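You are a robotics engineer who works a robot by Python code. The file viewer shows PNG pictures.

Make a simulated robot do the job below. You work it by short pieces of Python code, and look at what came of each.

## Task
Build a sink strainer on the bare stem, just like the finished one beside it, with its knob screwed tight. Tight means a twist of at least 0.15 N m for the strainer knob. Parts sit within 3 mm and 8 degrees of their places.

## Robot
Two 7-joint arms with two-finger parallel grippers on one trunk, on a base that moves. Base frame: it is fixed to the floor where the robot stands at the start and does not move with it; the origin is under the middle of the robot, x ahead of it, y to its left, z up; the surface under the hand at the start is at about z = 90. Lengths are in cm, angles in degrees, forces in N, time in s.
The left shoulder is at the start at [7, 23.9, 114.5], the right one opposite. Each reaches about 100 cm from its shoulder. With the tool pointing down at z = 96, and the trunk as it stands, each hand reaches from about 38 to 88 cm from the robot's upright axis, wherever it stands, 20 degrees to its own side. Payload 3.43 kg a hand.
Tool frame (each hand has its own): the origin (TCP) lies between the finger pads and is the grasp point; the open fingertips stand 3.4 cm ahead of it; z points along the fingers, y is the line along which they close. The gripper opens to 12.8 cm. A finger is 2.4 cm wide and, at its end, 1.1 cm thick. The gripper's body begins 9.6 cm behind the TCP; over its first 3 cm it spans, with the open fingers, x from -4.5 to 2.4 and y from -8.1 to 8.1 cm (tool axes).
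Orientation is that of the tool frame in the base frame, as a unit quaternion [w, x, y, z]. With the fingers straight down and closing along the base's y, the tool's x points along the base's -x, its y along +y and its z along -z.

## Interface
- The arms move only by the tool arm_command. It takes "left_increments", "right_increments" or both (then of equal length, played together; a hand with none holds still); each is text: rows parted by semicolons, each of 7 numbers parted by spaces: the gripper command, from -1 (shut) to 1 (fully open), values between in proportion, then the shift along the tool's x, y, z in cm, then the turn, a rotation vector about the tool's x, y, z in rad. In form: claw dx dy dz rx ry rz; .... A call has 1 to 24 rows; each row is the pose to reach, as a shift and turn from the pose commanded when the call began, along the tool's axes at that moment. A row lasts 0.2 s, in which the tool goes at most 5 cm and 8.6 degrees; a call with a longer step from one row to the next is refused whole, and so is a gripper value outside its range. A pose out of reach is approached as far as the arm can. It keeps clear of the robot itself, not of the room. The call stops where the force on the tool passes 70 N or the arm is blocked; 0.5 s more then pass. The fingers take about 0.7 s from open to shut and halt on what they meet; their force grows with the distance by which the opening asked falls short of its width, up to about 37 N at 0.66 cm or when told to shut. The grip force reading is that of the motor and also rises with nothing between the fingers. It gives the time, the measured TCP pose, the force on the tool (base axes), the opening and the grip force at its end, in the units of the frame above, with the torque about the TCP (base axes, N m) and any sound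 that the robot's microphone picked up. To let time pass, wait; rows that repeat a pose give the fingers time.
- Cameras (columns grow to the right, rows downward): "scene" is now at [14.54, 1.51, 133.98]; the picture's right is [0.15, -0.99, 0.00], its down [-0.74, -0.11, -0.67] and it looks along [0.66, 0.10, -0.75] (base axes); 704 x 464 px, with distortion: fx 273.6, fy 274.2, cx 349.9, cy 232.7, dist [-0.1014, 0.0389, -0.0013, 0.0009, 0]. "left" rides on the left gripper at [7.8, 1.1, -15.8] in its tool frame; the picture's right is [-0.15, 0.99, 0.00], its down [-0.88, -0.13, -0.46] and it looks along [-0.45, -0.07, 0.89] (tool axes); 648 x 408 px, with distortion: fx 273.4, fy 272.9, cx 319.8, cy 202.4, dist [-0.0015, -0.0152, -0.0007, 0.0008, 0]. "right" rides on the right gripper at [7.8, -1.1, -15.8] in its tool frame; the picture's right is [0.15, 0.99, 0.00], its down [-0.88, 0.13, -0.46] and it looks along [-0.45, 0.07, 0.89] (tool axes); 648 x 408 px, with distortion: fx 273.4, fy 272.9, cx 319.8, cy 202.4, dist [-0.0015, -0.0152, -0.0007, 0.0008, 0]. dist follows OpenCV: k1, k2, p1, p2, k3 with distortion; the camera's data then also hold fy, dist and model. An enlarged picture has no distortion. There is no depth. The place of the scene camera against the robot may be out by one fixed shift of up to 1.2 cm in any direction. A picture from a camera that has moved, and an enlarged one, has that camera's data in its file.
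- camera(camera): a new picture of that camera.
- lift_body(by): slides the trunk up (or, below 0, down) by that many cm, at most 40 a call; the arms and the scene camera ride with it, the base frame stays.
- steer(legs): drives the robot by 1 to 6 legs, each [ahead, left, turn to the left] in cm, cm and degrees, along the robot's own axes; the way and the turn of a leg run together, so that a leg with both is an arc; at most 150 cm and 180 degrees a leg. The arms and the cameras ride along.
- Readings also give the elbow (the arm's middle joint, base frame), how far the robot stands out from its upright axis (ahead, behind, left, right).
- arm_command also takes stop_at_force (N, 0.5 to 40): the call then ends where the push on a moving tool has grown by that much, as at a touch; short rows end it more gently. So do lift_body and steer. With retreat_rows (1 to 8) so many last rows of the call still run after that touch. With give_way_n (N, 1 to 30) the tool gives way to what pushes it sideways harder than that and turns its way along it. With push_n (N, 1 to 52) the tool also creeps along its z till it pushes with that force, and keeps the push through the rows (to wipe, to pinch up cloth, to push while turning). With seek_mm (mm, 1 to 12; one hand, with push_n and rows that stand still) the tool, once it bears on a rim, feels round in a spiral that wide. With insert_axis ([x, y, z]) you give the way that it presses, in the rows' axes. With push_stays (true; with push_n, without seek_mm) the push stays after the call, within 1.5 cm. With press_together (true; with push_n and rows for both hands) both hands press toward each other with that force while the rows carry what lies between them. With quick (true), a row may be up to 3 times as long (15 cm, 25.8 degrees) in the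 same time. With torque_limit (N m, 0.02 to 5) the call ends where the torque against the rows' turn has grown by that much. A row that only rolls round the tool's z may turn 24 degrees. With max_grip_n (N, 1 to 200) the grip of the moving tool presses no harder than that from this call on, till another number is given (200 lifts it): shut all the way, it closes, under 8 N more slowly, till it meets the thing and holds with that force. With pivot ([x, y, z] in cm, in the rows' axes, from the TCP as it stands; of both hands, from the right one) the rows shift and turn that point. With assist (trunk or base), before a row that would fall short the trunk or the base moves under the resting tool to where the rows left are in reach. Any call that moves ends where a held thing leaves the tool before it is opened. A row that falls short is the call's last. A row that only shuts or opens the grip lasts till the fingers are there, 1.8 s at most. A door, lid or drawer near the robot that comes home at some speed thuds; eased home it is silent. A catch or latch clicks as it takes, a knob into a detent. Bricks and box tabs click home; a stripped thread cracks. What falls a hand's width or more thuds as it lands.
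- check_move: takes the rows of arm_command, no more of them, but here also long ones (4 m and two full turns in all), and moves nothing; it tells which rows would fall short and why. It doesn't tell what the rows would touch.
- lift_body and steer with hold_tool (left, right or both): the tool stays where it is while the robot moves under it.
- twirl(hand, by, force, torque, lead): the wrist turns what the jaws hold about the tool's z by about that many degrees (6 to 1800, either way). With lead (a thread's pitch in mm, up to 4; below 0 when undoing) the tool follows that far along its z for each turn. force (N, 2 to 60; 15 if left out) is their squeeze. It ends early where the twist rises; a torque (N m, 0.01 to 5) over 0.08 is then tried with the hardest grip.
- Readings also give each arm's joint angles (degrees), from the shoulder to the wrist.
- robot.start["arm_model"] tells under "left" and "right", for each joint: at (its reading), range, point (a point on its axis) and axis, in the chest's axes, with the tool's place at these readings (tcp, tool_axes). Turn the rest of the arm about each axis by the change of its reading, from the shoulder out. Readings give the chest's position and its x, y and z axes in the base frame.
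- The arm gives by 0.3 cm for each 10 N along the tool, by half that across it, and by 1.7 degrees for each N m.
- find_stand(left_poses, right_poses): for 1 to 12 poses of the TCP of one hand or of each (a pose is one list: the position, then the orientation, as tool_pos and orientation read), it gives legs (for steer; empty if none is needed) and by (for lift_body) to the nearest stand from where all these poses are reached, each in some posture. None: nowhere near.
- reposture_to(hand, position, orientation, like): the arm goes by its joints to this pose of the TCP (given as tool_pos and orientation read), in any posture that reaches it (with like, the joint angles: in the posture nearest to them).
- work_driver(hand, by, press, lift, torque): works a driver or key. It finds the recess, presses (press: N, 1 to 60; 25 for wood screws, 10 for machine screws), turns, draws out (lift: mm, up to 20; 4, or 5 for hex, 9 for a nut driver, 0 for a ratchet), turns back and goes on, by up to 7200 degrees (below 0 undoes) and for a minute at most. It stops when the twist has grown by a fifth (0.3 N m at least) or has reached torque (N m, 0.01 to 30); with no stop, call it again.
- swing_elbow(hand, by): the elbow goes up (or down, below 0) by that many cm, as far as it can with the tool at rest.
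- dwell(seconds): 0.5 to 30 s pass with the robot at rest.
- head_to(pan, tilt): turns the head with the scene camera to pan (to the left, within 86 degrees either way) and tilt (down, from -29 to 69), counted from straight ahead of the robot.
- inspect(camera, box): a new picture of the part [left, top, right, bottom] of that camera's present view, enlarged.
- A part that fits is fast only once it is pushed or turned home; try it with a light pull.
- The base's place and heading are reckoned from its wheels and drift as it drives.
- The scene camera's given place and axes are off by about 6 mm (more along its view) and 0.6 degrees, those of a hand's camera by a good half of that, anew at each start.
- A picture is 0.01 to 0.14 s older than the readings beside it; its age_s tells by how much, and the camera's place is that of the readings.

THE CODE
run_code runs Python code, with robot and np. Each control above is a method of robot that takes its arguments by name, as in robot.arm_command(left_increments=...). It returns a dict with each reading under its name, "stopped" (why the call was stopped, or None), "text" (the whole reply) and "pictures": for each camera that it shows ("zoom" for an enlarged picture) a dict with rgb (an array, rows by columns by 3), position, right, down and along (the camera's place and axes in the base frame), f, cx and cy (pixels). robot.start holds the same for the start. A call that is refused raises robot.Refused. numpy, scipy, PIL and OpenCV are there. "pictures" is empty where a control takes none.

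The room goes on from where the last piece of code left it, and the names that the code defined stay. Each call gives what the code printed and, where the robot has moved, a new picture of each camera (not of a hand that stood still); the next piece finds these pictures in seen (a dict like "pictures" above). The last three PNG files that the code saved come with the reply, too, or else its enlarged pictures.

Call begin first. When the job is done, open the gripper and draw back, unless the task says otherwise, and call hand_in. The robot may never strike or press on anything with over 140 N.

Request:
begin()

```text
The code runs in /workdir/runs/start0.
time: 0.0
left_tool_pos: [50.04, 28.79, 127.53]
left_orientation: [-0.001, -0.001, 1.0, -0.001]
left_force: [-0.4, 1.0, 0.1]
left_torque: [0.02, 0.03, 0.0]
left_grip_width: 12.8
left_gripper_force: 0.1
left_joint angles: [130.2, 45.9, -88.9, 96.2, 123.2, -115.2, 58.1]
left_elbow: [31.16, 52.48, 135.16]
right_tool_pos: [68.38, -9.78, 126.49]
right_orientation: [0.001, 0.0, 1.0, 0.0]
right_force: [0.5, -0.2, 0.4]
right_torque: [-0.03, 0.01, -0.03]
right_grip_width: 12.8
right_gripper_force: 0.0
right_joint angles: [118.5, 10.9, -84.8, 50.7, -73.7, 115.2, -135.3]
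right_elbow: [44.4, -29.1, 135.28]
trunk travel left (down, up): [-62.5, 31.5]
robot x, y, heading: [0.19, 0.29, -0.2]
stands out: [74.3, 29.9, 60.0, 36.5]
chest position: [0.47, 0.09, 114.4]
chest axes: [[1.0, 0.0, -0.0042], [0.0, 1.0, -0.001], [0.0042, 0.001, 1.0]]
head pan, tilt: [8.7, 48.0]
at 0 s; pictures: scene, right, left
```

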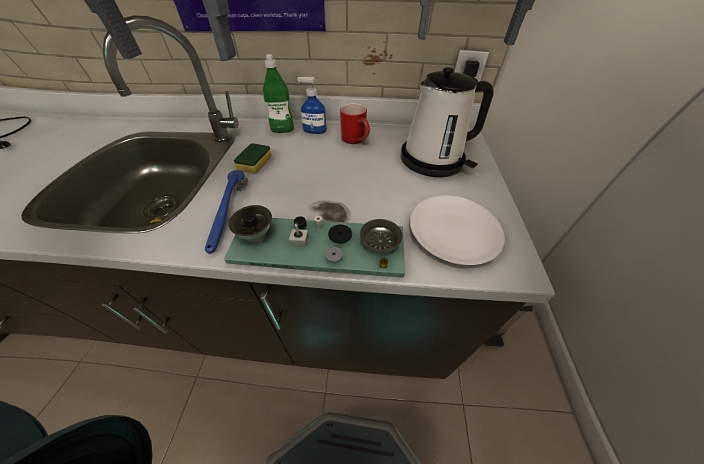

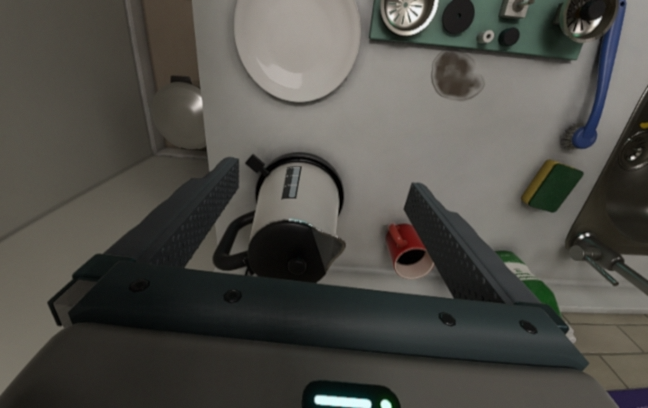

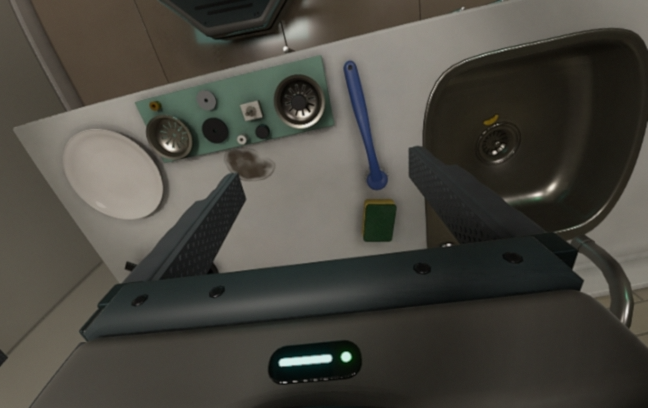

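```python
print(robot.start.keys())
print(robot.start['arm_model'])
from PIL import Image
def save(p,name):
    Image.fromarray(np.asarray(p['rgb']).astype(np.uint8)).save(name)
r=robot.inspect(camera='scene',box=[220,190,320,280]); save(r['pictures']['zoom'],'a.png')
print({k:v for k,v in r['pictures']['zoom'].items() if k!='rgb'}, r['pictures']['zoom']['rgb'].shape)
r=robot.inspect(camera='scene',box=[310,190,410,280]); save(r['pictures']['zoom'],'b.png')
r=robot.inspect(camera='left',box=[130,50,340,180]); save(r['pictures']['zoom'],'c.png')
print({k:v for k,v in robot.start['pictures']['left'].items() if k!='rgb'})
```

```text
dict_keys(['stopped', 'text', 'time', 'left_tool_pos', 'left_orientation', 'left_force', 'left_torque', 'left_grip_width', 'left_gripper_force', 'left_joint angles', 'left_elbow', 'right_tool_pos', 'right_orientation', 'right_force', 'right_torque', 'right_grip_width', 'right_gripper_force', 'right_joint angles', 'right_elbow', 'trunk travel left (down, up)', 'robot x, y, heading', 'stands out', 'chest position', 'chest axes', 'head pan, tilt', 'pictures', 'arm_model'])
{'left': {'at': [130.18, 45.94, -88.88, 96.17, 123.23, -115.2, 58.15], 'range': [[-66.0, 170.0], [-23.0, 147.0], [-147.0, 147.0], [2.0, 144.0], [-164.0, 164.0], [-115.0, 115.0], [-172.0, 172.0]], 'point': [[6.51, 16.21, 0.08], [6.51, 23.83, 0.09], [13.32, 33.06, 5.89], [30.93, 52.33, 21.01], [37.95, 46.13, 27.26], [48.8, 28.53, 37.07], [48.84, 28.53, 31.57]], 'axis': [[0.0, -1.0, -0.001], [-0.6485, -0.0008, 0.7612], [-0.5294, -0.7182, -0.4517], [0.6591, -0.0129, -0.752], [-0.4743, 0.7689, -0.4288], [-0.8494, -0.5277, -0.0066], [-0.0074, -0.0006, 1.0]], 'slides': [False, False, False, False, False, False, False], 'tcp': [48.98, 28.54, 13.47], 'tool_axes': [[-1.0, 0.0001, -0.0074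], [0.0001, 1.0, 0.0006], [0.0074, 0.0006, -1.0]]}, 'right': {'at': [118.5, 10.93, -84.81, 50.71, -73.75, 115.18, -135.27], 'range': [[-66.0, 170.0], [-23.0, 147.0], [-147.0, 147.0], [2.0, 144.0], [-164.0, 164.0], [-115.0, 115.0], [-172.0, 172.0]], 'point': [[6.51, -16.44, 0.05], [6.51, -24.06, 0.04], [17.58, -26.5, 6.11], [43.79, -29.01, 20.81], [52.61, -24.66, 26.3], [67.25, -10.09, 36.17], [67.29, -10.08, 30.67]], 'axis': [[0.0, -1.0, -0.001], [0.4808, 0.0009, -0.8768], [0.8609, -0.1901, 0.4719], [-0.4939, -0.0897, 0.8649], [0.6396, 0.6363, 0.4312], [-0.7037, 0.7105, -0.0046], [0.0078, 0.0012, -1.0]], 'slides': [False, False, False, False, False, False, False], 'tcp': [67.43, -10.06, 12.57], 'tool_axes': [[-1.0, 0.0001, -0.0078], [0.0001, 1.0, 0.0013], [0.0078, 0.0012, -1.0]]}}
{'position': array([ 14.54,   1.51, 133.98]), 'right': array([ 1.519e-01, -9.884e-01,  3.000e-04]), 'down': array([-0.7373, -0.1135, -0.666 ]), 'along': array([ 0.6583,  0.1009, -0.746 ]), 'f': 1368.6, 'cx': 760.4, 'cy': 217.7, 'age_s': 0.019} (461, 704, 3)
{'position': array([ 42.34,  30.08, 143.17]), 'right': array([1.460e-01, 9.893e-01, 3.000e-04]), 'down': array([ 0.8805, -0.13  ,  0.4558]), 'along': array([ 0.451 , -0.0662, -0.8901]), 'f': 273.4, 'cx': 319.8, 'cy': 202.4, 'fy': 272.9, 'dist': array([-0.0015, -0.0152, -0.0007,  0.0008,  0.    ]), 'model': 'radial', 'age_s': 0.034}
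at 0 s; pictures: a.png, b.png, c.png
```

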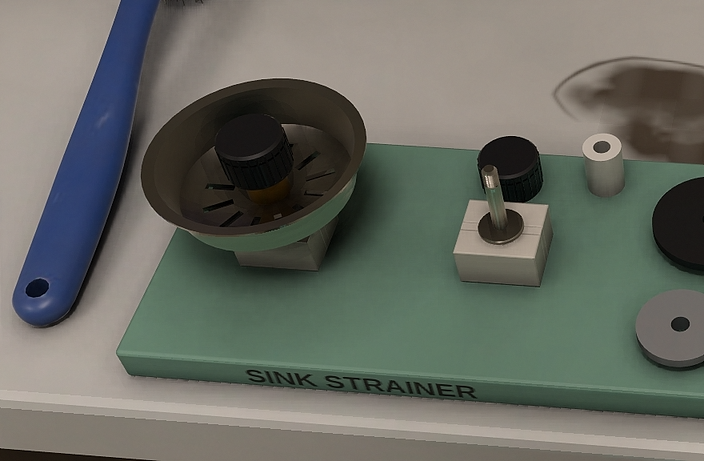

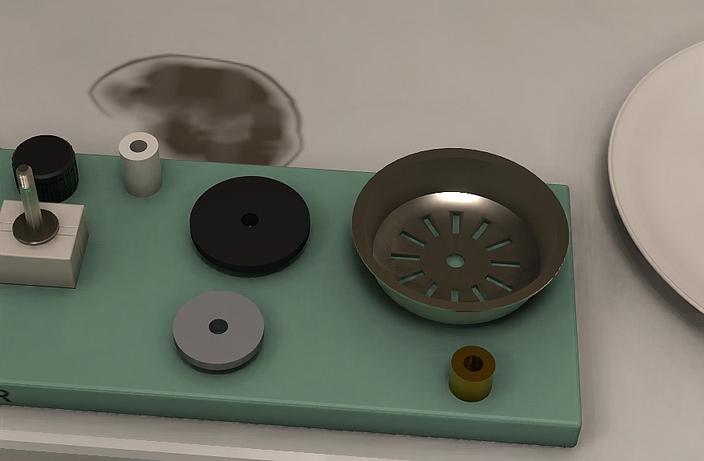

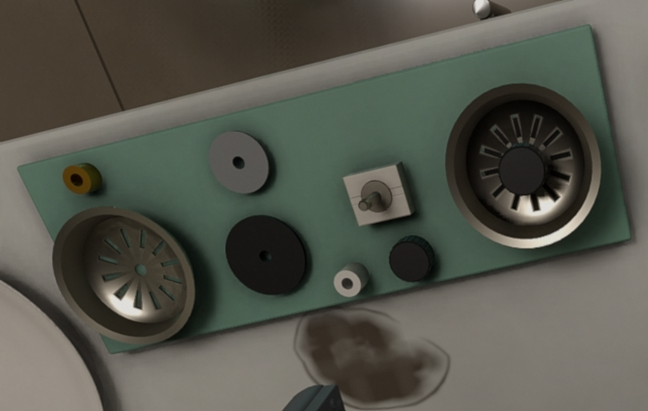

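```python
import cv2
from scipy.spatial.transform import Rotation as Rot
def ray(p,u,v):
    if 'dist' in p and p['dist'] is not None:
        K=np.array([[p['f'],0,p['cx']],[0,p.get('fy',p['f']),p['cy']],[0,0,1]])
        x,y=cv2.undistortPoints(np.array([[[u,v]]],float),K,np.array(p['dist'],float))[0,0]
    else:
        x=(u-p['cx'])/p['f']; y=(v-p['cy'])/p.get('fy',p['f'])
    d=np.array(p['along'])+x*np.array(p['right'])+y*np.array(p['down'])
    return np.array(p['position'],float), d/np.linalg.norm(d)
def onz(p,u,v,z):
    o,d=ray(p,u,v); return o+d*(z-o[2])/d[2]
def tri(*obs):
    A=np.zeros((3,3));b=np.zeros(3);rs=[ray(*o) for o in obs]
    for o,d in rs:
        M=np.eye(3)-np.outer(d,d);A+=M;b+=M@o
    X=np.linalg.solve(A,b)
    return X,[round(float(np.linalg.norm(np.cross(X-o,d))),3) for o,d in rs]
def proj(p,X):
    X=np.atleast_2d(X)-np.array(p['position'])
    c=np.stack([X@p['right'],X@p['down'],X@p['along']],1)
    K=np.array([[p['f'],0,p['cx']],[0,p.get('fy',p['f']),p['cy']],[0,0,1]])
    dist=np.array(p['dist'],float) if p.get('dist') is not None else np.zeros(5)
    return cv2.projectPoints(c,np.zeros(3),np.zeros(3),K,dist)[0][:,0]
def zoom(cam,box,name=None):
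    p=robot.inspect(camera=cam,box=[int(b) for b in box])['pictures']['zoom']
    if name: save(p,name)
    return p
A=zoom('scene',[220,190,320,280]);B=zoom('scene',[310,190,410,280]);C=zoom('left',[130,50,340,180])
np.set_printoptions(precision=2,suppress=True)
for n,o in dict(stemtop=[(A,489,170),(C,365,205)],knob=[(A,510,157),(C,409,260)],white=[(B,139,146),(C,347,283)],black=[(B,249,219),(C,265,256)],grey=[(B,218,326),(C,238,162)],brass=[(B,473,362),(C,76,179)],basket=[(B,456,261),(C,140,269)],fknob=[(A,251,139),(C,521,171)],c1=[(A,118,353),(C,590,27)],c2=[(B,580,425),(C,18,166)]).items():
    print(n,tri(*o))
```

```text
stemtop (array([48.15, 17.12, 96.68]), [0.146, 0.146])
knob (array([52.03, 17.9 , 93.3 ]), [0.185, 0.185])
white (array([52.69, 14.07, 93.83]), [0.159, 0.159])
black (array([50.66,  9.22, 92.49]), [0.147, 0.147])
grey (array([45.27,  9.41, 92.46]), [0.115, 0.115])
brass (array([44.81, -0.06, 92.74]), [0.171, 0.171])
basket (array([50.46,  0.91, 91.58]), [0.188, 0.188])
fknob (array([47.49, 25.89, 97.72]), [0.056, 0.056])
c1 (array([41.39, 30.44, 91.56]), [0.01, 0.01])
c2 (array([43.72, -4.13, 91.16]), [0.219, 0.219])
at 0 s; pictures: 005_zoom.png, 006_zoom.png, 007_zoom.png
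```

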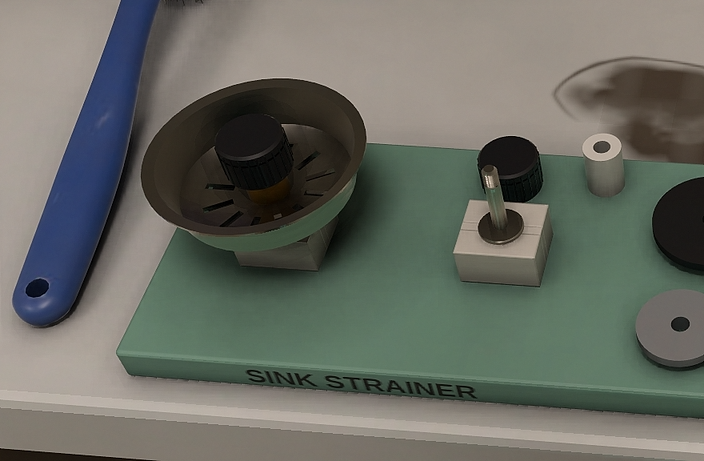

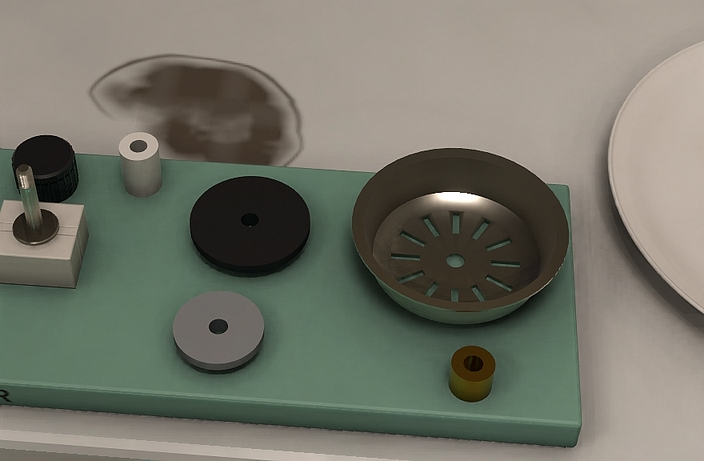

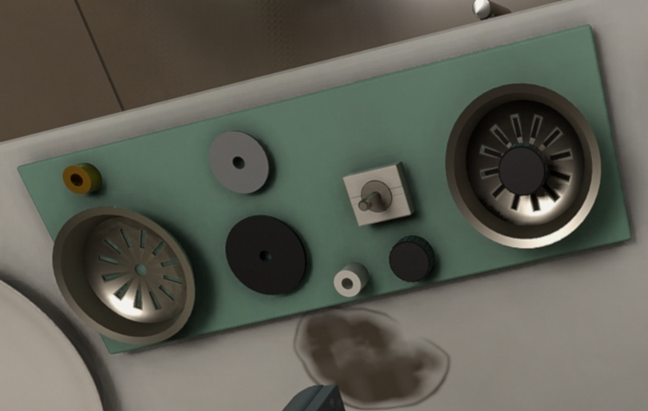

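```python
S={'r':robot.start}
def upd(r):
    S['r']=r; return r
def q2R(q): return Rot.from_quat([q[1],q[2],q[3],q[0]]).as_matrix()
def R2q(R):
    x,y,z,w=Rot.from_matrix(R).as_quat(); return [float(w),float(x),float(y),float(z)]
def pose(h):
    r=S['r']; return np.array(r[h+'_tool_pos'],float), q2R(r[h+'_orientation'])
def mkrows(h,P,R,g,step=4.0,astep=7.0,nmin=1,P0=None,R0=None):
    p0,r0=pose(h)
    if P0 is not None: p0=P0
    if R0 is not None: r0=R0
    d=r0.T@(np.array(P,float)-p0); rv=Rot.from_matrix(r0.T@R).as_rotvec()
    n=max(nmin,int(np.ceil(np.linalg.norm(d)/step)),int(np.ceil(np.degrees(np.linalg.norm(rv))/astep)))
    return [[g,*(d*(i+1)/n),*(rv*(i+1)/n)] for i in range(n)]
def txt(rows): return '; '.join(' '.join('%.4f'%x for x in r) for r in rows)
def st(h,r=None):
    r=r or S['r']
    print('t',r['time'],h,'pos',r[h+'_tool_pos'],'q',r[h+'_orientation'],'F',r[h+'_force'],'T',r[h+'_torque'],'w',r[h+'_grip_width'],'gf',r[h+'_gripper_force'],'J',r[h+'_joint angles'],'stop',r['stopped'])
def cmd(h,rows,**kw):
    return upd(robot.arm_command(**{h+'_increments':txt(rows)},**kw))
G={'left':1.0,'right':1.0}
def move(h,P,R=None,g=None,step=4.0,astep=7.0,nmin=1,hold=0,quiet=False,**kw):
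    if R is None: R=pose(h)[1]
    if g is None: g=G[h]
    G[h]=g
    while True:
        rows=mkrows(h,P,R,g,step,astep,nmin)
        last=len(rows)+hold<=24
        r=cmd(h,(rows+[rows[-1]]*hold) if last else rows[:min(len(rows)-1,20)],**kw)
        if last or r['stopped']: break
    if not quiet: st(h)
    return r
def chk(h,P,R):
    rows=mkrows(h,P,R,G[h],step=10,astep=15)
    r=robot.check_move(**{h+'_increments':txt(rows)}); print(r['text']); return r
def Rzx(z,x):
    z=np.array(z,float);z/=np.linalg.norm(z);x=np.array(x,float);x=x-z*(x@z);x/=np.linalg.norm(x)
    return np.stack([x,np.cross(z,x),z],1)
def Rdown(yaw=0):
    return Rot.from_euler('z',yaw,degrees=True).as_matrix()@np.diag([-1.,1,-1])
CAM={'left':np.array([7.8,1.1,-15.8]),'right':np.array([7.8,-1.1,-15.8])}
for az in [-30,-50,-70]:
    z=np.array([np.cos(np.radians(az)),np.sin(np.radians(az)),-0.12])
    R=Rzx(z,[0,0,-1])
    c=np.array([47.5,25.9,0])-18*np.array([z[0],z[1],0]); c[2]=96.5
    P=c-R@CAM['left']
    print(az,P,c); chk('left',P,R)
print(robot.check_move.__doc__)
```

```text
-30 [ 45.75  25.64 102.36] [31.91 34.9  96.5 ]
left hand would fall short: row 4, 5, 6 (row 4: joint 4 at its end (1 is at the shoulder); short by 3.2 cm and 11.0 degrees; the last pose is in reach with the trunk moved by 15.0 cm; with assist the robot looks for a place from which the rows are in reach)
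-50 [ 45.77  26.25 102.36] [35.93 39.69 96.5 ]
left hand would fall short: row 5, 6, 7 (row 5: joint 4 at its end (1 is at the shoulder); short by 1.4 cm and 5.0 degrees; another posture of the arm reaches the last pose; with assist the robot looks for a place from which the rows are in reach)
-70 [ 45.99  26.82 102.36] [41.34 42.81 96.5 ]
left hand would fall short: row 7 (row 7: joint 5 at its end (1 is at the shoulder); short by 1.5 cm and 6.0 degrees; another posture of the arm reaches the last pose; with assist the robot looks for a place from which the rows are in reach)
None
at 0 s; pictures: scene
```

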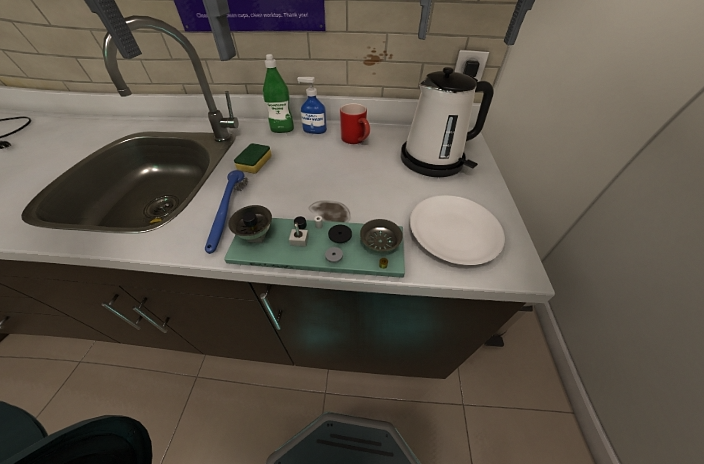

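```python
for az in [20,35,50]:
    z=np.array([np.cos(np.radians(az)),np.sin(np.radians(az)),-0.15])
    R=Rzx(z,[0,0,-1])
    c=np.array([47.5,25.9,0])-20*np.array([z[0],z[1],0]); c[2]=96.5
    P=c-R@CAM['right']
    print(az,P,c); chk('right',P,R)
sc=seen['scene']
print(onz(sc,100,420,85),onz(sc,100,420,45),onz(sc,124,92,110),onz(sc,225,135,90),onz(sc,300,285,90),onz(sc,150,262,90),onz(sc,440,170,90))
```

```text
20 [ 44.1   25.83 101.87] [28.71 19.06 96.5 ]
every row is in reach
35 [ 44.23  24.96 101.87] [31.12 14.43 96.5 ]
every row is in reach
50 [ 44.59  24.14 101.87] [34.64 10.58 96.5 ]
right hand would fall short: row 7 (row 7: joint 5 at its end (1 is at the shoulder); short by 6.2 cm and 12.0 degrees; another posture of the arm reaches the last pose; with assist the robot looks for a place from which the rows are in reach)
[13.24 40.65 85.  ] [12.17 72.62 45.  ] [ 72.75  66.55 110.  ] [89.73 54.88 90.  ] [39.12 14.63 90.  ] [39.06 46.89 90.  ] [ 79.97 -13.58  90.  ]
at 0 s; pictures: scene
```

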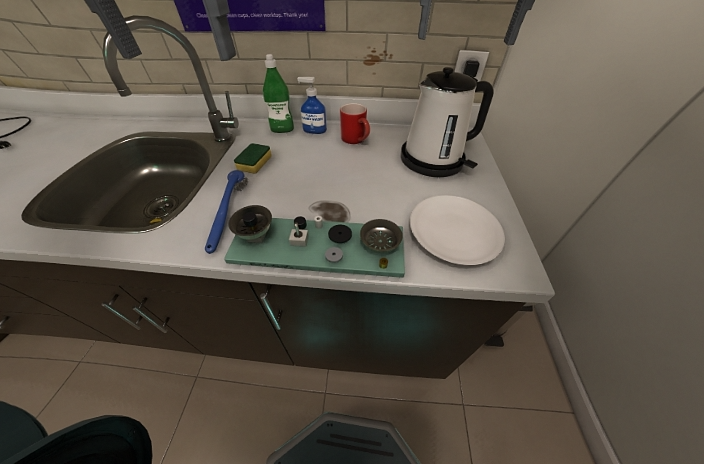

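```python
az=25
z=np.array([np.cos(np.radians(az)),np.sin(np.radians(az)),-0.15])
R=Rzx(z,[0,0,-1])
c=np.array([47.5,25.9,0])-22*np.array([z[0],z[1],0]); c[2]=96.5
P=c-R@CAM['right']
move('right',[48,5,113],R)
move('right',P+[0,0,5],R)
move('right',P,R,step=2)
print(S['r']['right_elbow'])
p=S['r']['pictures']['right']
u,v=proj(p,[47.5,25.9,95])[0];print(u,v)
Z=zoom('right',[u-80,v-50,u+80,v+50],'a.png')
```

```text
t 3.6 right pos [51.22, 2.81, 114.94] q [0.557, -0.144, 0.809, 0.122] F [-0.4, 0.2, -0.4] T [-0.03, 0.03, 0.03] w 12.8 gf 0.1 J [115.3, 19.5, -94.0, 144.3, -139.8, 92.3, -69.4] stop None
t 5.8 right pos [42.07, 24.72, 106.83] q [0.633, -0.164, 0.743, 0.142] F [0.0, -0.4, -0.7] T [0.03, 0.0, 0.0] w 12.8 gf 0.2 J [113.8, -23.6, -106.1, 126.5, -150.7, 109.8, -49.6] stop None
t 6.9 right pos [42.23, 24.78, 101.81] q [0.639, -0.164, 0.738, 0.14] F [-0.4, 0.7, 0.2] T [-0.01, -0.06, 0.01] w 12.8 gf 0.1 J [100.8, -23.9, -111.4, 124.8, -162.6, 115.3, -55.5] stop None
[44.55, -3.78, 120.8]
Traceback (most recent call last):
  File "code5", line 10, in <module>
    p=S['r']['pictures']['right']
      ~~~~~~~~~~~~~~~~~~^^^^^^^^^
KeyError: 'right'
at 7 s; pictures: scene, right
```

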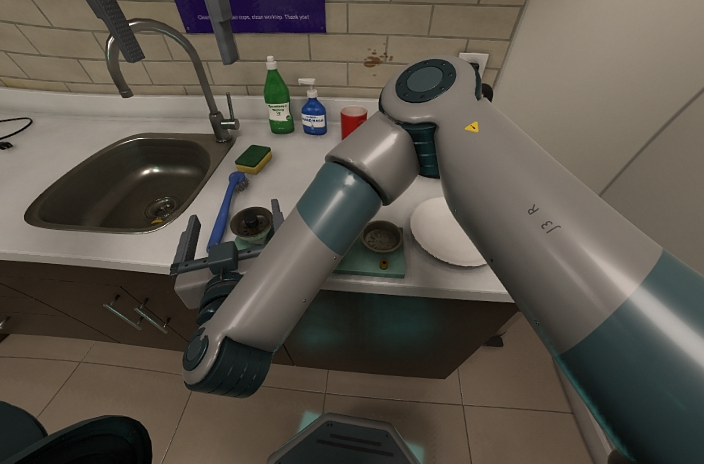

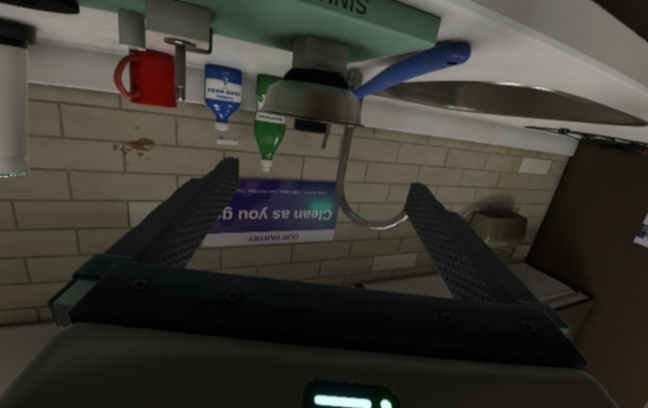

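```python
def show(p,name,flip=False,gamma=1.0):
    a=np.asarray(p['rgb']).astype(float)/255
    a=(a**gamma*255).astype(np.uint8)
    if flip:a=a[::-1,::-1]
    Image.fromarray(a).save(name)
Z1=zoom('right',[250,35,380,140]); show(Z1,'a.png',True,0.6)
Z2=zoom('right',[105,0,255,110]); show(Z2,'b.png',True,0.6)
print(Z1['rgb'].shape,Z2['rgb'].shape)
```

```text
(411, 648, 3) (411, 648, 3)
at 7 s; pictures: a.png, b.png
```

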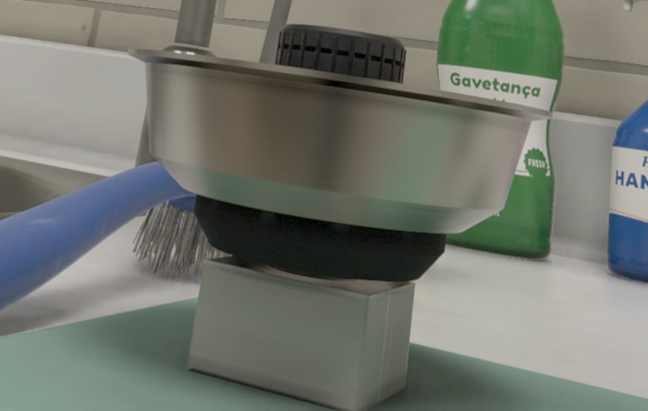

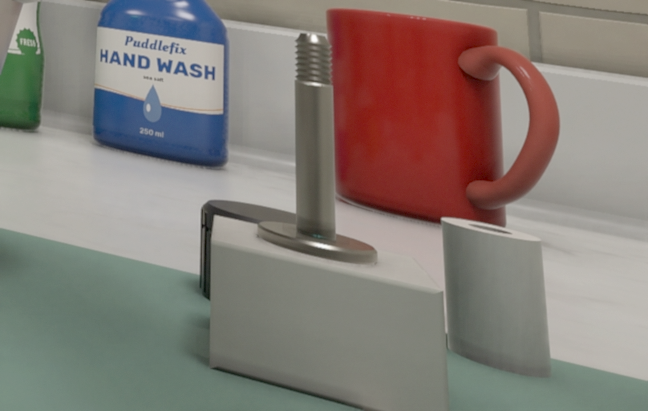

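```python
upd(robot.lift_body(by=-2.5,stop_at_force=5)); st('right')
p=robot.camera(camera='right')['pictures']['right']; print(p['position'])
u,v=proj(p,[47.5,25.9,94.6])[0];print(u,v)
Z3=zoom('right',[u-54,v-36,u+54,v+36]); show(Z3,'a.png',True,0.5)
u,v=proj(p,[48.15,17.1,94.6])[0];print(u,v)
Z4=zoom('right',[u-90,max(0,v-55),u+70,v+55]); show(Z4,'b.png',True,0.6)
```

```text
t 9.2 right pos [42.26, 24.62, 99.53] q [0.64, -0.164, 0.737, 0.141] F [0.2, 0.2, -0.5] T [0.01, 0.01, 0.0] w 12.8 gf 0.2 J [100.2, -23.8, -111.6, 124.6, -163.1, 115.3, -55.9] stop None
[27.65 16.59 93.95]
313.41537376274823 117.3216784373053
185.60062027592676 99.11367235553953
at 9 s; pictures: scene, right, left, a.png, b.png
```

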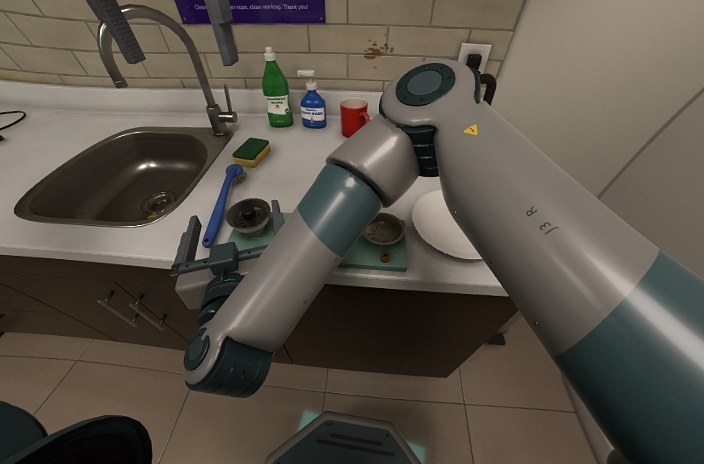

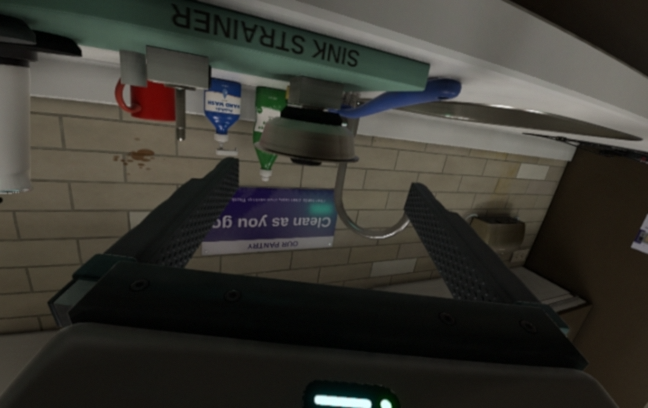

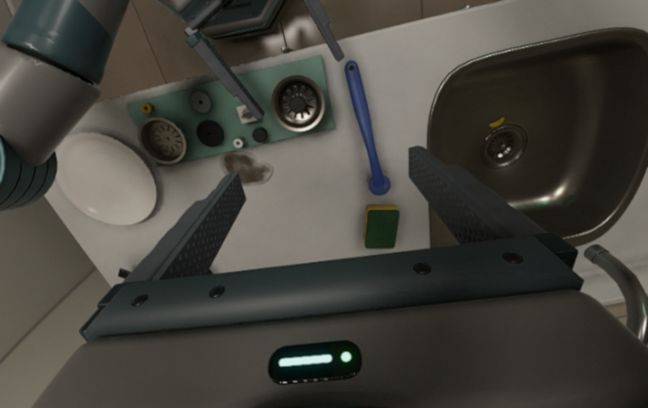

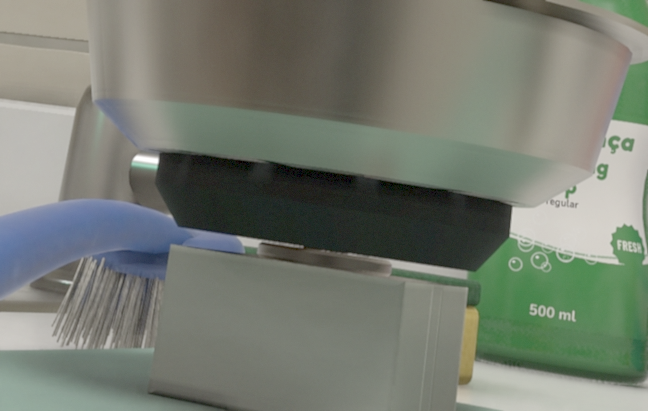

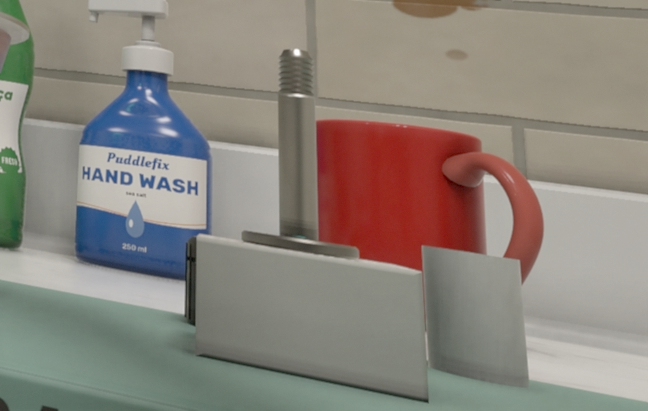

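```python
upd(robot.lift_body(by=2.5)); st('right')
p0,R0=pose('right')
az=5
z=np.array([np.cos(np.radians(az)),np.sin(np.radians(az)),-0.15])
R=Rzx(z,[0,0,-1])
chk('right',[47,13,101.8],R)
chk('right',[47,13,101.8],R0)
p=robot.camera(camera='left')['pictures']['left']
u,v=proj(p,[47.5,25.9,96])[0]
Z5=zoom('left',[u-54,v-36,u+54,v+36]); show(Z5,'a.png',False,0.6)
p=robot.camera(camera='scene')['pictures']['scene']
u,v=proj(p,[47.5,25.9,96])[0]
Z6=zoom('scene',[u-40,v-30,u+40,v+30]); show(Z6,'b.png',False,0.5)
```

```text
t 10.3 right pos [42.37, 24.62, 101.89] q [0.639, -0.164, 0.738, 0.14] F [0.1, -0.4, 0.1] T [-0.02, 0.03, -0.01] w 12.8 gf 0.0 J [100.5, -23.6, -110.8, 124.9, -162.8, 115.3, -56.3] stop None
right hand would fall short: row 1, 2 (row 1: joint 2, 6 at its end (1 is at the shoulder); short by 4.1 cm and 7.0 degrees; the last pose is in reach with the trunk moved by 5.0 cm; with assist the robot looks for a place from which the rows are in reach)
every row is in reach
at 10 s; pictures: scene, right, left, a.png, b.png
```

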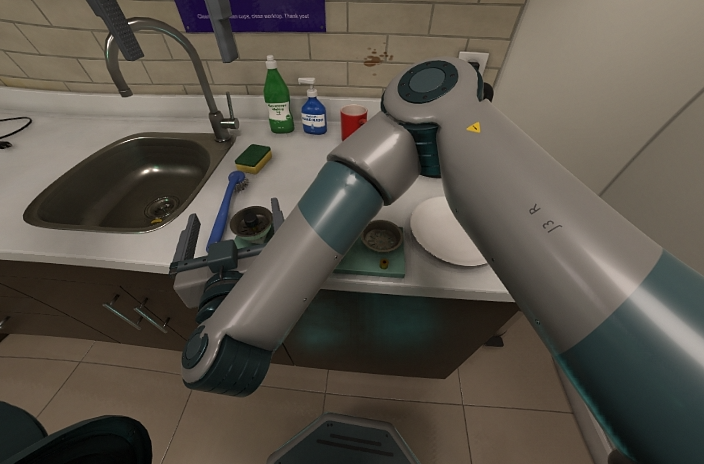

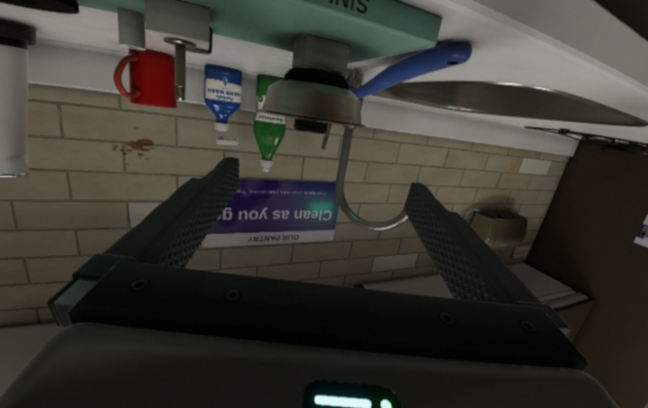

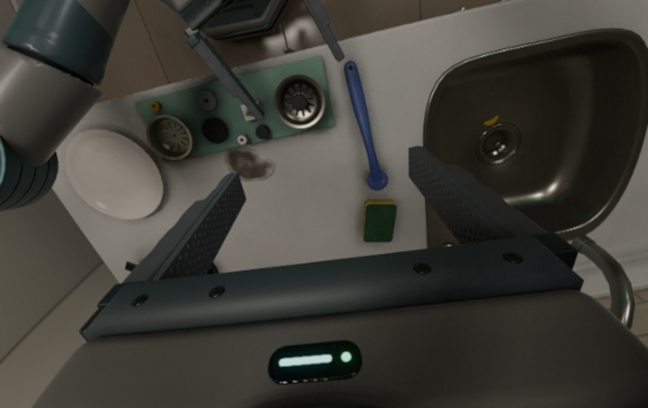

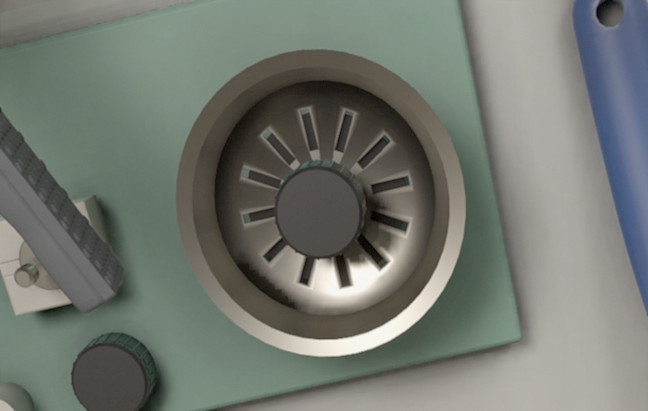

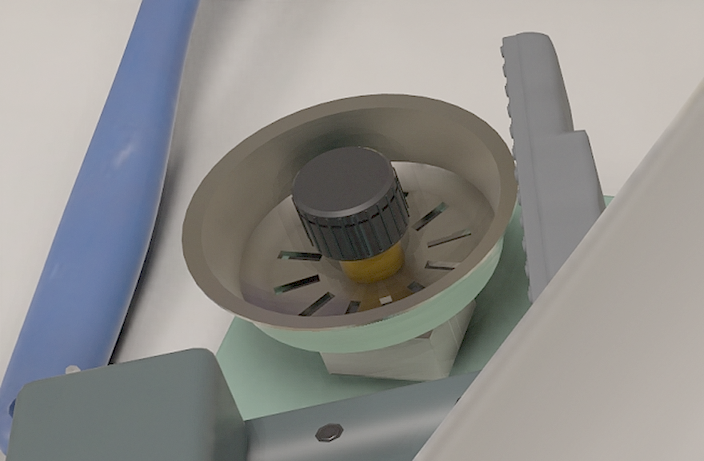

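```python
move('right',[47,13,102.3],R0,step=2.5)
p=robot.camera(camera='right')['pictures']['right']; print(p['position'])
for X,n in [([48,9.3,92.3],'a.png'),([47,0,92.8],'b.png')]:
    u,v=proj(p,X)[0];print(u,v)
    if 0<u<648:
        show(zoom('right',[max(0,u-80),max(0,v-50),u+80,max(0,v-50)+100]),n,True,0.6)
```

```text
t 12.1 right pos [46.86, 13.37, 102.36] q [0.639, -0.164, 0.738, 0.141] F [-0.3, 0.6, 0.3] T [0.01, -0.01, 0.0] w 12.8 gf 0.1 J [111.3, -13.3, -123.2, 138.9, -164.0, 111.1, -41.1] stop None
[32.25  5.17 96.82]
268.13830398616705 4.323801416296817
20.736174737153192 -50.95700642096028
at 12 s; pictures: scene, right, a.png, b.png
```

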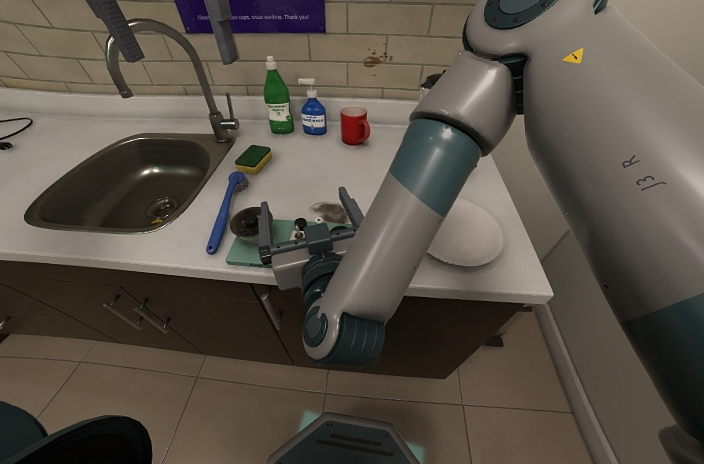

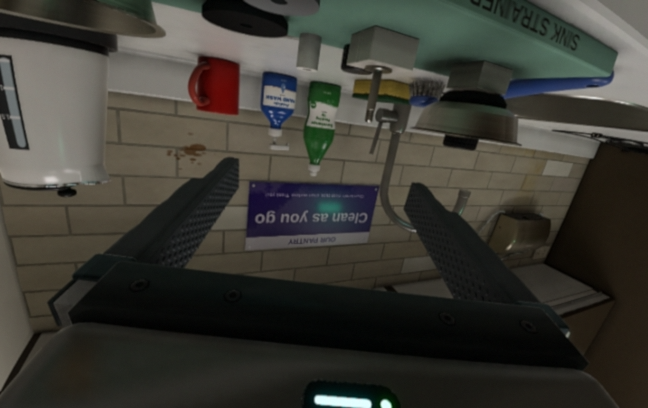

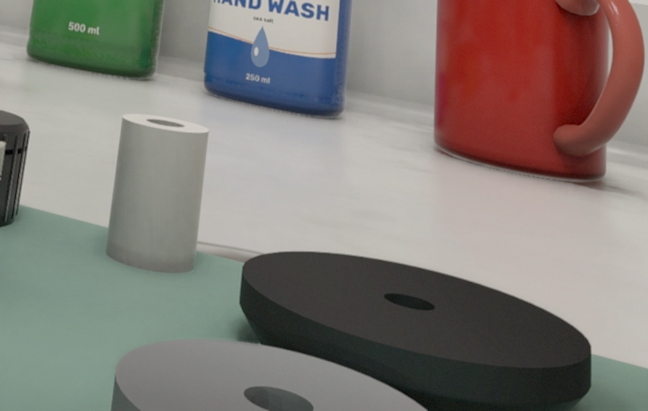

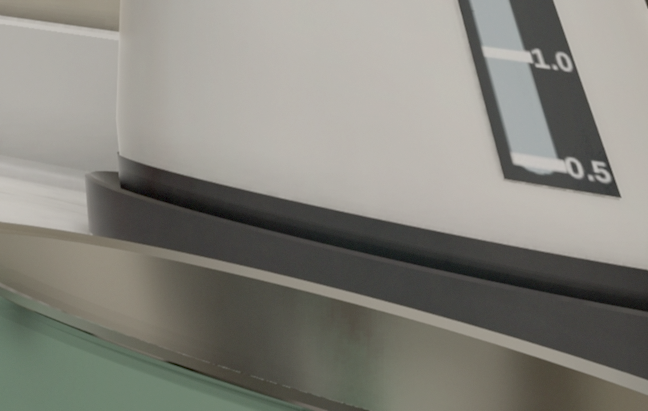

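```python
move('right',[49,10,110],R0)
move('right',[52,-18,115],Rdown(0))
move('left',[51,17,107],Rdown(0))
print(S['r']['left_elbow'])
```

```text
t 13.2 right pos [48.97, 9.85, 109.81] q [0.639, -0.165, 0.738, 0.141] F [0.7, 0.7, 0.0] T [0.01, -0.01, -0.01] w 12.8 gf 0.1 J [121.1, -2.3, -117.1, 143.5, -159.5, 102.1, -44.9] stop None
t 13.9 right pos [49.19, 8.44, 110.06] q [0.614, -0.155, 0.762, 0.135] F [-0.6, -0.6, 1.1] T [0.0, 0.01, -0.01] w 12.8 gf 0.2 J [122.0, 0.8, -114.9, 144.2, -155.0, 98.4, -45.7] stop None
t 16.4 left pos [50.88, 17.3, 107.14] q [-0.001, -0.001, 1.0, -0.001] F [-0.8, 0.2, 0.7] T [-0.04, 0.03, 0.01] w 12.8 gf 0.1 J [118.8, 39.5, -101.2, 115.9, 112.9, -87.2, 73.7] stop None
[38.23, 48.83, 131.32]
at 16 s; pictures: scene, right, left
```

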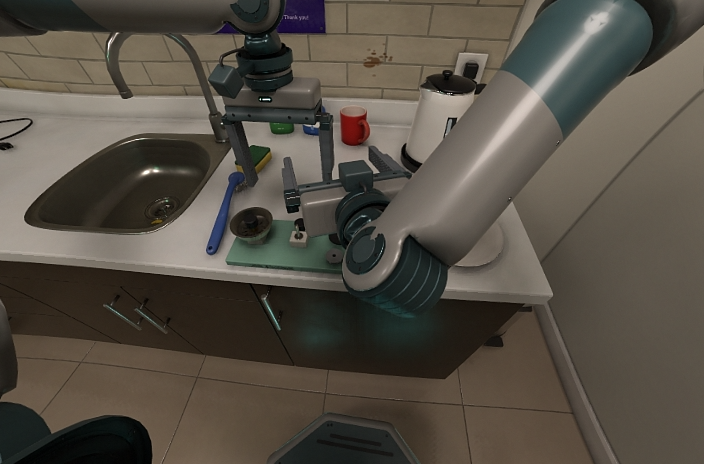

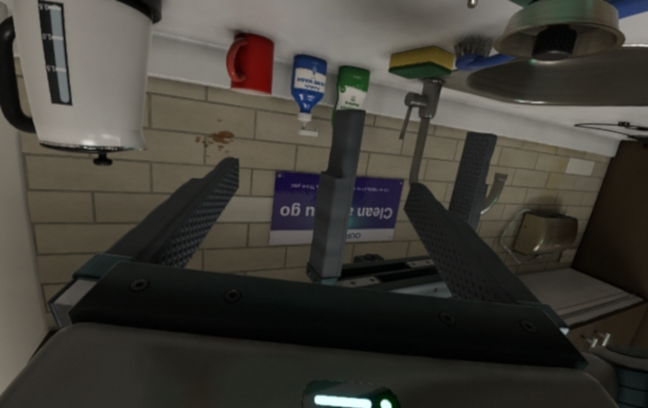

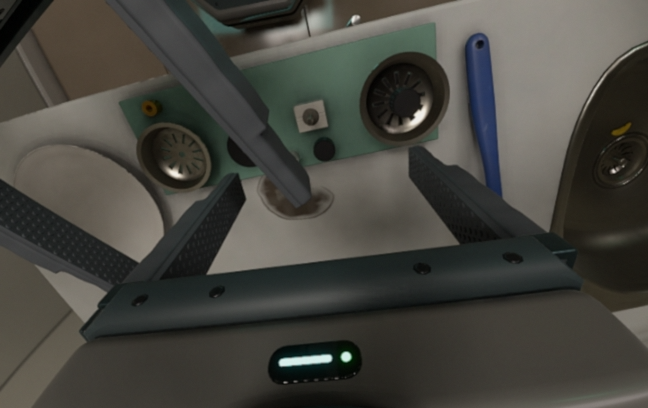

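```python
_move=move
def move(h,P,R=None,tol=0.8,**kw):
    r=_move(h,P,R,**kw)
    e=np.linalg.norm(pose(h)[0]-np.array(P))
    if (e>tol or r['stopped']) and not kw.get('stop_at_force') and not kw.get('push_n'):
        print(r['text']); raise RuntimeError('short by %.2f'%e)
    return r
move('left',[51,17.3,122])
move('left',[50,29,125])
chk('right',[58,3,112],Rzx([0.5,0.3,-0.8],[-1,0,0]))
chk('right',[58,3,110],pose('right')[1])
chk('right',[56,0,110],Rdown(0))
```

```text
t 17.6 left pos [50.89, 17.28, 122.09] q [-0.001, -0.001, 1.0, -0.002] F [-0.2, 0.2, -0.4] T [-0.04, 0.05, -0.03] w 12.8 gf 0.0 J [128.7, 36.1, -94.8, 102.0, 124.6, -100.8, 68.0] stop None
t 19.0 left pos [50.16, 28.87, 124.83] q [-0.002, -0.001, 1.0, -0.004] F [0.1, -0.5, 0.0] T [0.02, 0.04, 0.01] w 12.8 gf 0.0 J [136.1, 47.2, -101.4, 100.1, 125.0, -106.6, 55.0] stop None
every row is in reach
right hand would fall short: row 2 (row 2: joint 5 at its end (1 is at the shoulder); short by 2.2 cm and 0.0 degrees; another posture of the arm reaches the last pose; with assist the robot looks for a place from which the rows are in reach)
every row is in reach
at 19 s; pictures: scene, left
```

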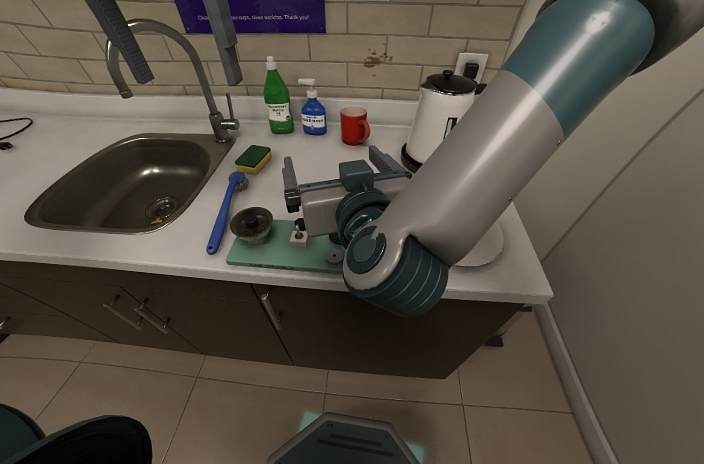

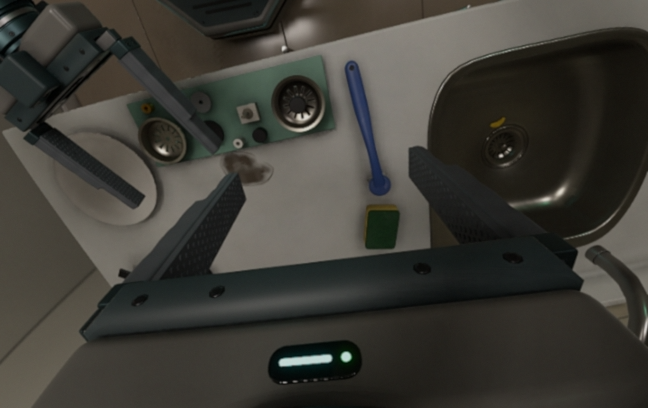

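```python
move('right',[56,0,111],Rdown(0))
move('right',[50,-26,115],Rdown(0))
move('left',[52,15,103],Rdown(0))
print(S['r']['left_elbow'],S['r']['right_elbow'])
```

```text
t 22.0 right pos [56.02, -0.06, 111.0] q [0.002, 0.0, 1.0, 0.0] F [-0.1, -0.2, -0.1] T [0.03, -0.04, -0.05] w 12.8 gf 0.1 J [121.6, 14.9, -102.8, 93.8, -60.2, 84.6, -106.0] stop None
t 24.2 right pos [49.77, -26.24, 115.3] q [-0.001, -0.002, 1.0, -0.001] F [-0.2, 0.8, 0.3] T [0.01, 0.01, -0.01] w 12.8 gf 0.1 J [129.5, 49.1, -103.5, 112.0, -60.4, 96.2, -118.6] stop None
t 26.9 left pos [52.25, 14.83, 102.87] q [0.001, 0.001, 1.0, 0.002] F [1.2, 0.7, -0.3] T [0.0, -0.02, 0.01] w 12.8 gf 0.0 J [118.7, 35.1, -108.2, 115.3, 110.3, -79.9, 74.6] stop None
[39.84, 46.08, 131.82] [31.2, -54.33, 133.75]
at 27 s; pictures: scene, right, left
```

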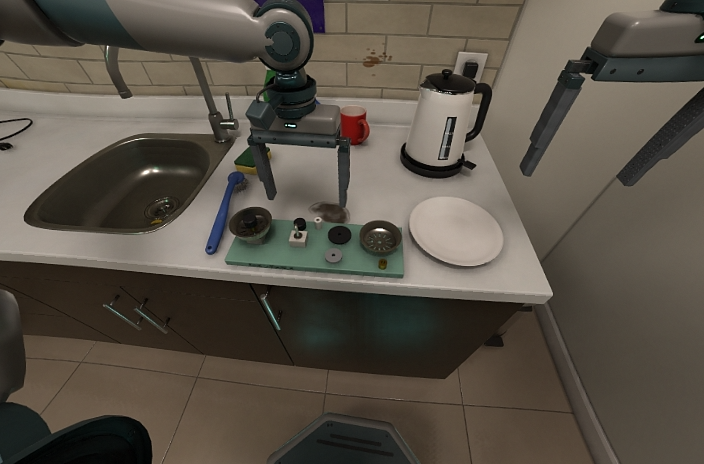

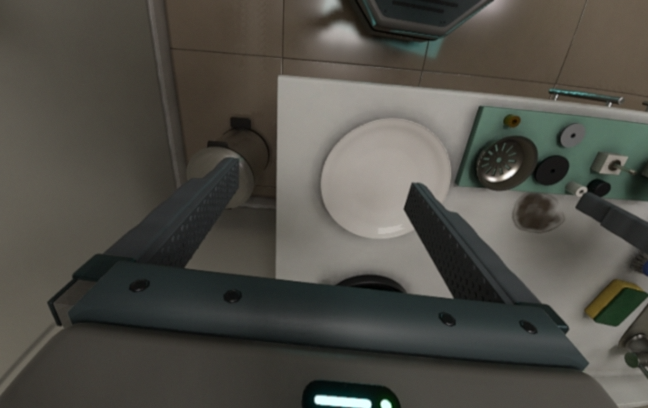

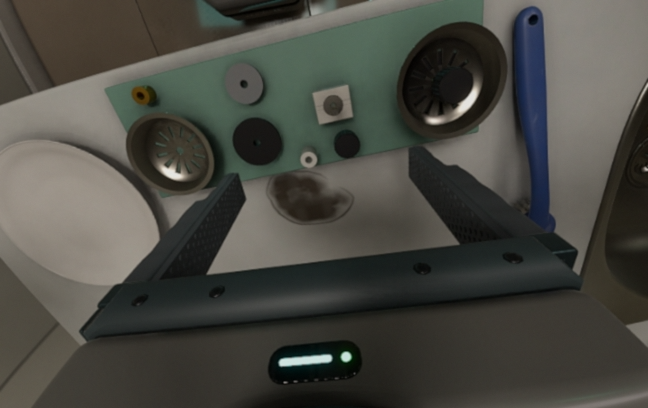

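```python
F={'stem':np.array([48.15,17.12,96.68]),'white':np.array([52.69,14.07,93.83]),'black':np.array([50.66,9.22,92.49]),'grey':np.array([45.27,9.41,92.46]),'brass':np.array([44.81,-0.06,92.74]),'knob':np.array([52.03,17.9,93.3]),'basket':np.array([50.46,0.91,91.58])}
def zat(cam,X,w=108,p=None):
    if p is None: p=robot.camera(camera=cam)['pictures'][cam]
    H,W=p['rgb'].shape[:2]
    u,v=proj(p,X)[0]; h=w*H/W
    if not(5<u<W-5 and 5<v<H-5): return None
    l=np.clip(u-w/2,0,W-w);t=np.clip(v-h/2,0,H-h)
    return zoom(cam,[round(l),round(t),round(l+w),round(t+h)])
views=[]
def collect():
    r=robot.camera(camera='left'); p=r['pictures']['left']
    d={'p':p,'pose':pose('left'),'z':{}}
    for n,X in F.items():
        z=zat('left',X,108,p)
        if z is not None: d['z'][n]=z
    views.append(d)
import time
t=time.time()
collect(); print(time.time()-t)
for P,y in [([51,10,103],-45),([49,10,103],-85),([52,10,103],0),([51,13,103],45),([49,14,103],85)]:
    chk('left',P,Rdown(y))
def rect(z,X,half=1.5,n=300):
    g=(np.arange(n)-(n-1)/2)*(2*half/n)
    gx,gy=np.meshgrid(g,g,indexing='ij')
    pts=np.stack([X[0]-gx,X[1]-gy,np.full_like(gx,X[2])],-1).reshape(-1,3)
    c=pts-z['position']; zz=c@z['along']
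    u=(z['f']*(c@z['right'])/zz+z['cx']).reshape(n,n).astype(np.float32)
    v=(z.get('fy',z['f'])*(c@z['down'])/zz+z['cy']).reshape(n,n).astype(np.float32)
    return cv2.remap(np.asarray(z['rgb']).astype(np.uint8),u,v,cv2.INTER_CUBIC)
def sheet(vs,name,n=200,half=1.5,gamma=0.6):
    rows=[np.hstack([rect(d['z'][k],F[k],half,n) if k in d['z'] else np.zeros((n,n,3),np.uint8) for k in F]) for d in vs]
    Image.fromarray(((np.vstack(rows)/255.)**gamma*255).astype(np.uint8)).save(name)
sheet(views,'a.png')
```

```text
10.404412984848022
every row is in reach
every row is in reach
every row is in reach
every row is in reach
every row is in reach
at 27 s; pictures: scene, a.png
```

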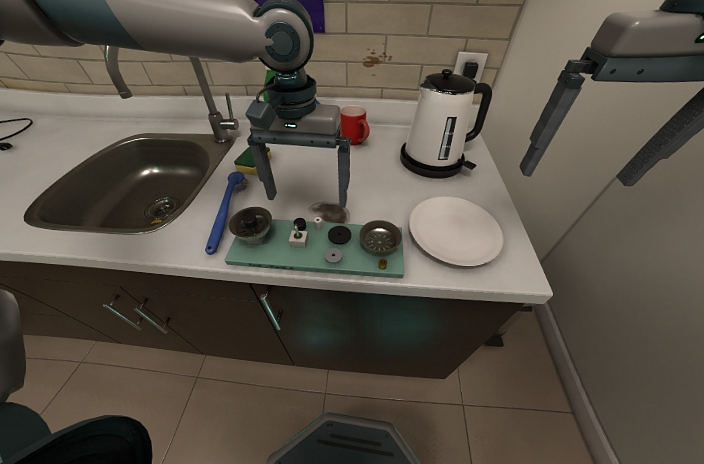

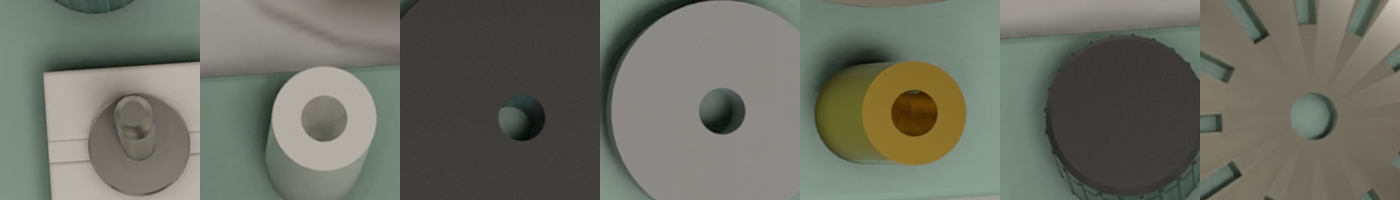

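```python
for P,y in [([51,10,103],-45),([49,10,103],-85),([52,6,102],0),([51,13,103],45),([49,14,103],85)]:
    move('left',P,Rdown(y)); collect()
sheet(views,'a.png',n=180)
```

```text
t 28.9 left pos [50.81, 10.03, 103.26] q [0.002, 0.383, 0.924, -0.001] F [1.0, -0.2, -0.7] T [-0.05, -0.01, 0.01] w 12.8 gf 0.0 J [114.4, 30.4, -101.1, 115.3, 109.5, -82.5, 36.6] stop None
t 30.7 left pos [49.12, 10.15, 102.93] q [0.002, 0.676, 0.737, 0.001] F [-0.2, -0.1, 0.2] T [0.01, 0.0, 0.0] w 12.8 gf 0.1 J [111.7, 31.4, -97.4, 118.7, 107.9, -84.8, 0.3] stop None
t 33.9 left pos [52.07, 5.85, 102.04] q [-0.004, -0.002, 1.0, 0.003] F [-0.1, -0.8, -1.0] T [-0.03, -0.02, -0.01] w 12.8 gf 0.1 J [116.7, 23.3, -106.7, 110.7, 111.7, -77.2, 81.4] stop None
t 36.0 left pos [50.89, 13.06, 102.8] q [-0.001, -0.381, 0.925, -0.004] F [-0.3, -0.5, 0.3] T [0.0, 0.02, -0.01] w 12.8 gf 0.0 J [124.1, 32.0, -114.7, 117.0, 113.7, -73.1, 120.1] stop None
t 37.7 left pos [48.89, 14.07, 103.02] q [0.004, -0.676, 0.737, 0.0] F [0.7, 0.0, -0.5] T [0.01, -0.01, -0.02] w 12.8 gf 0.1 J [130.0, 31.6, -120.8, 121.0, 115.9, -68.4, 160.3] stop None
at 38 s; pictures: scene, left, a.png
```

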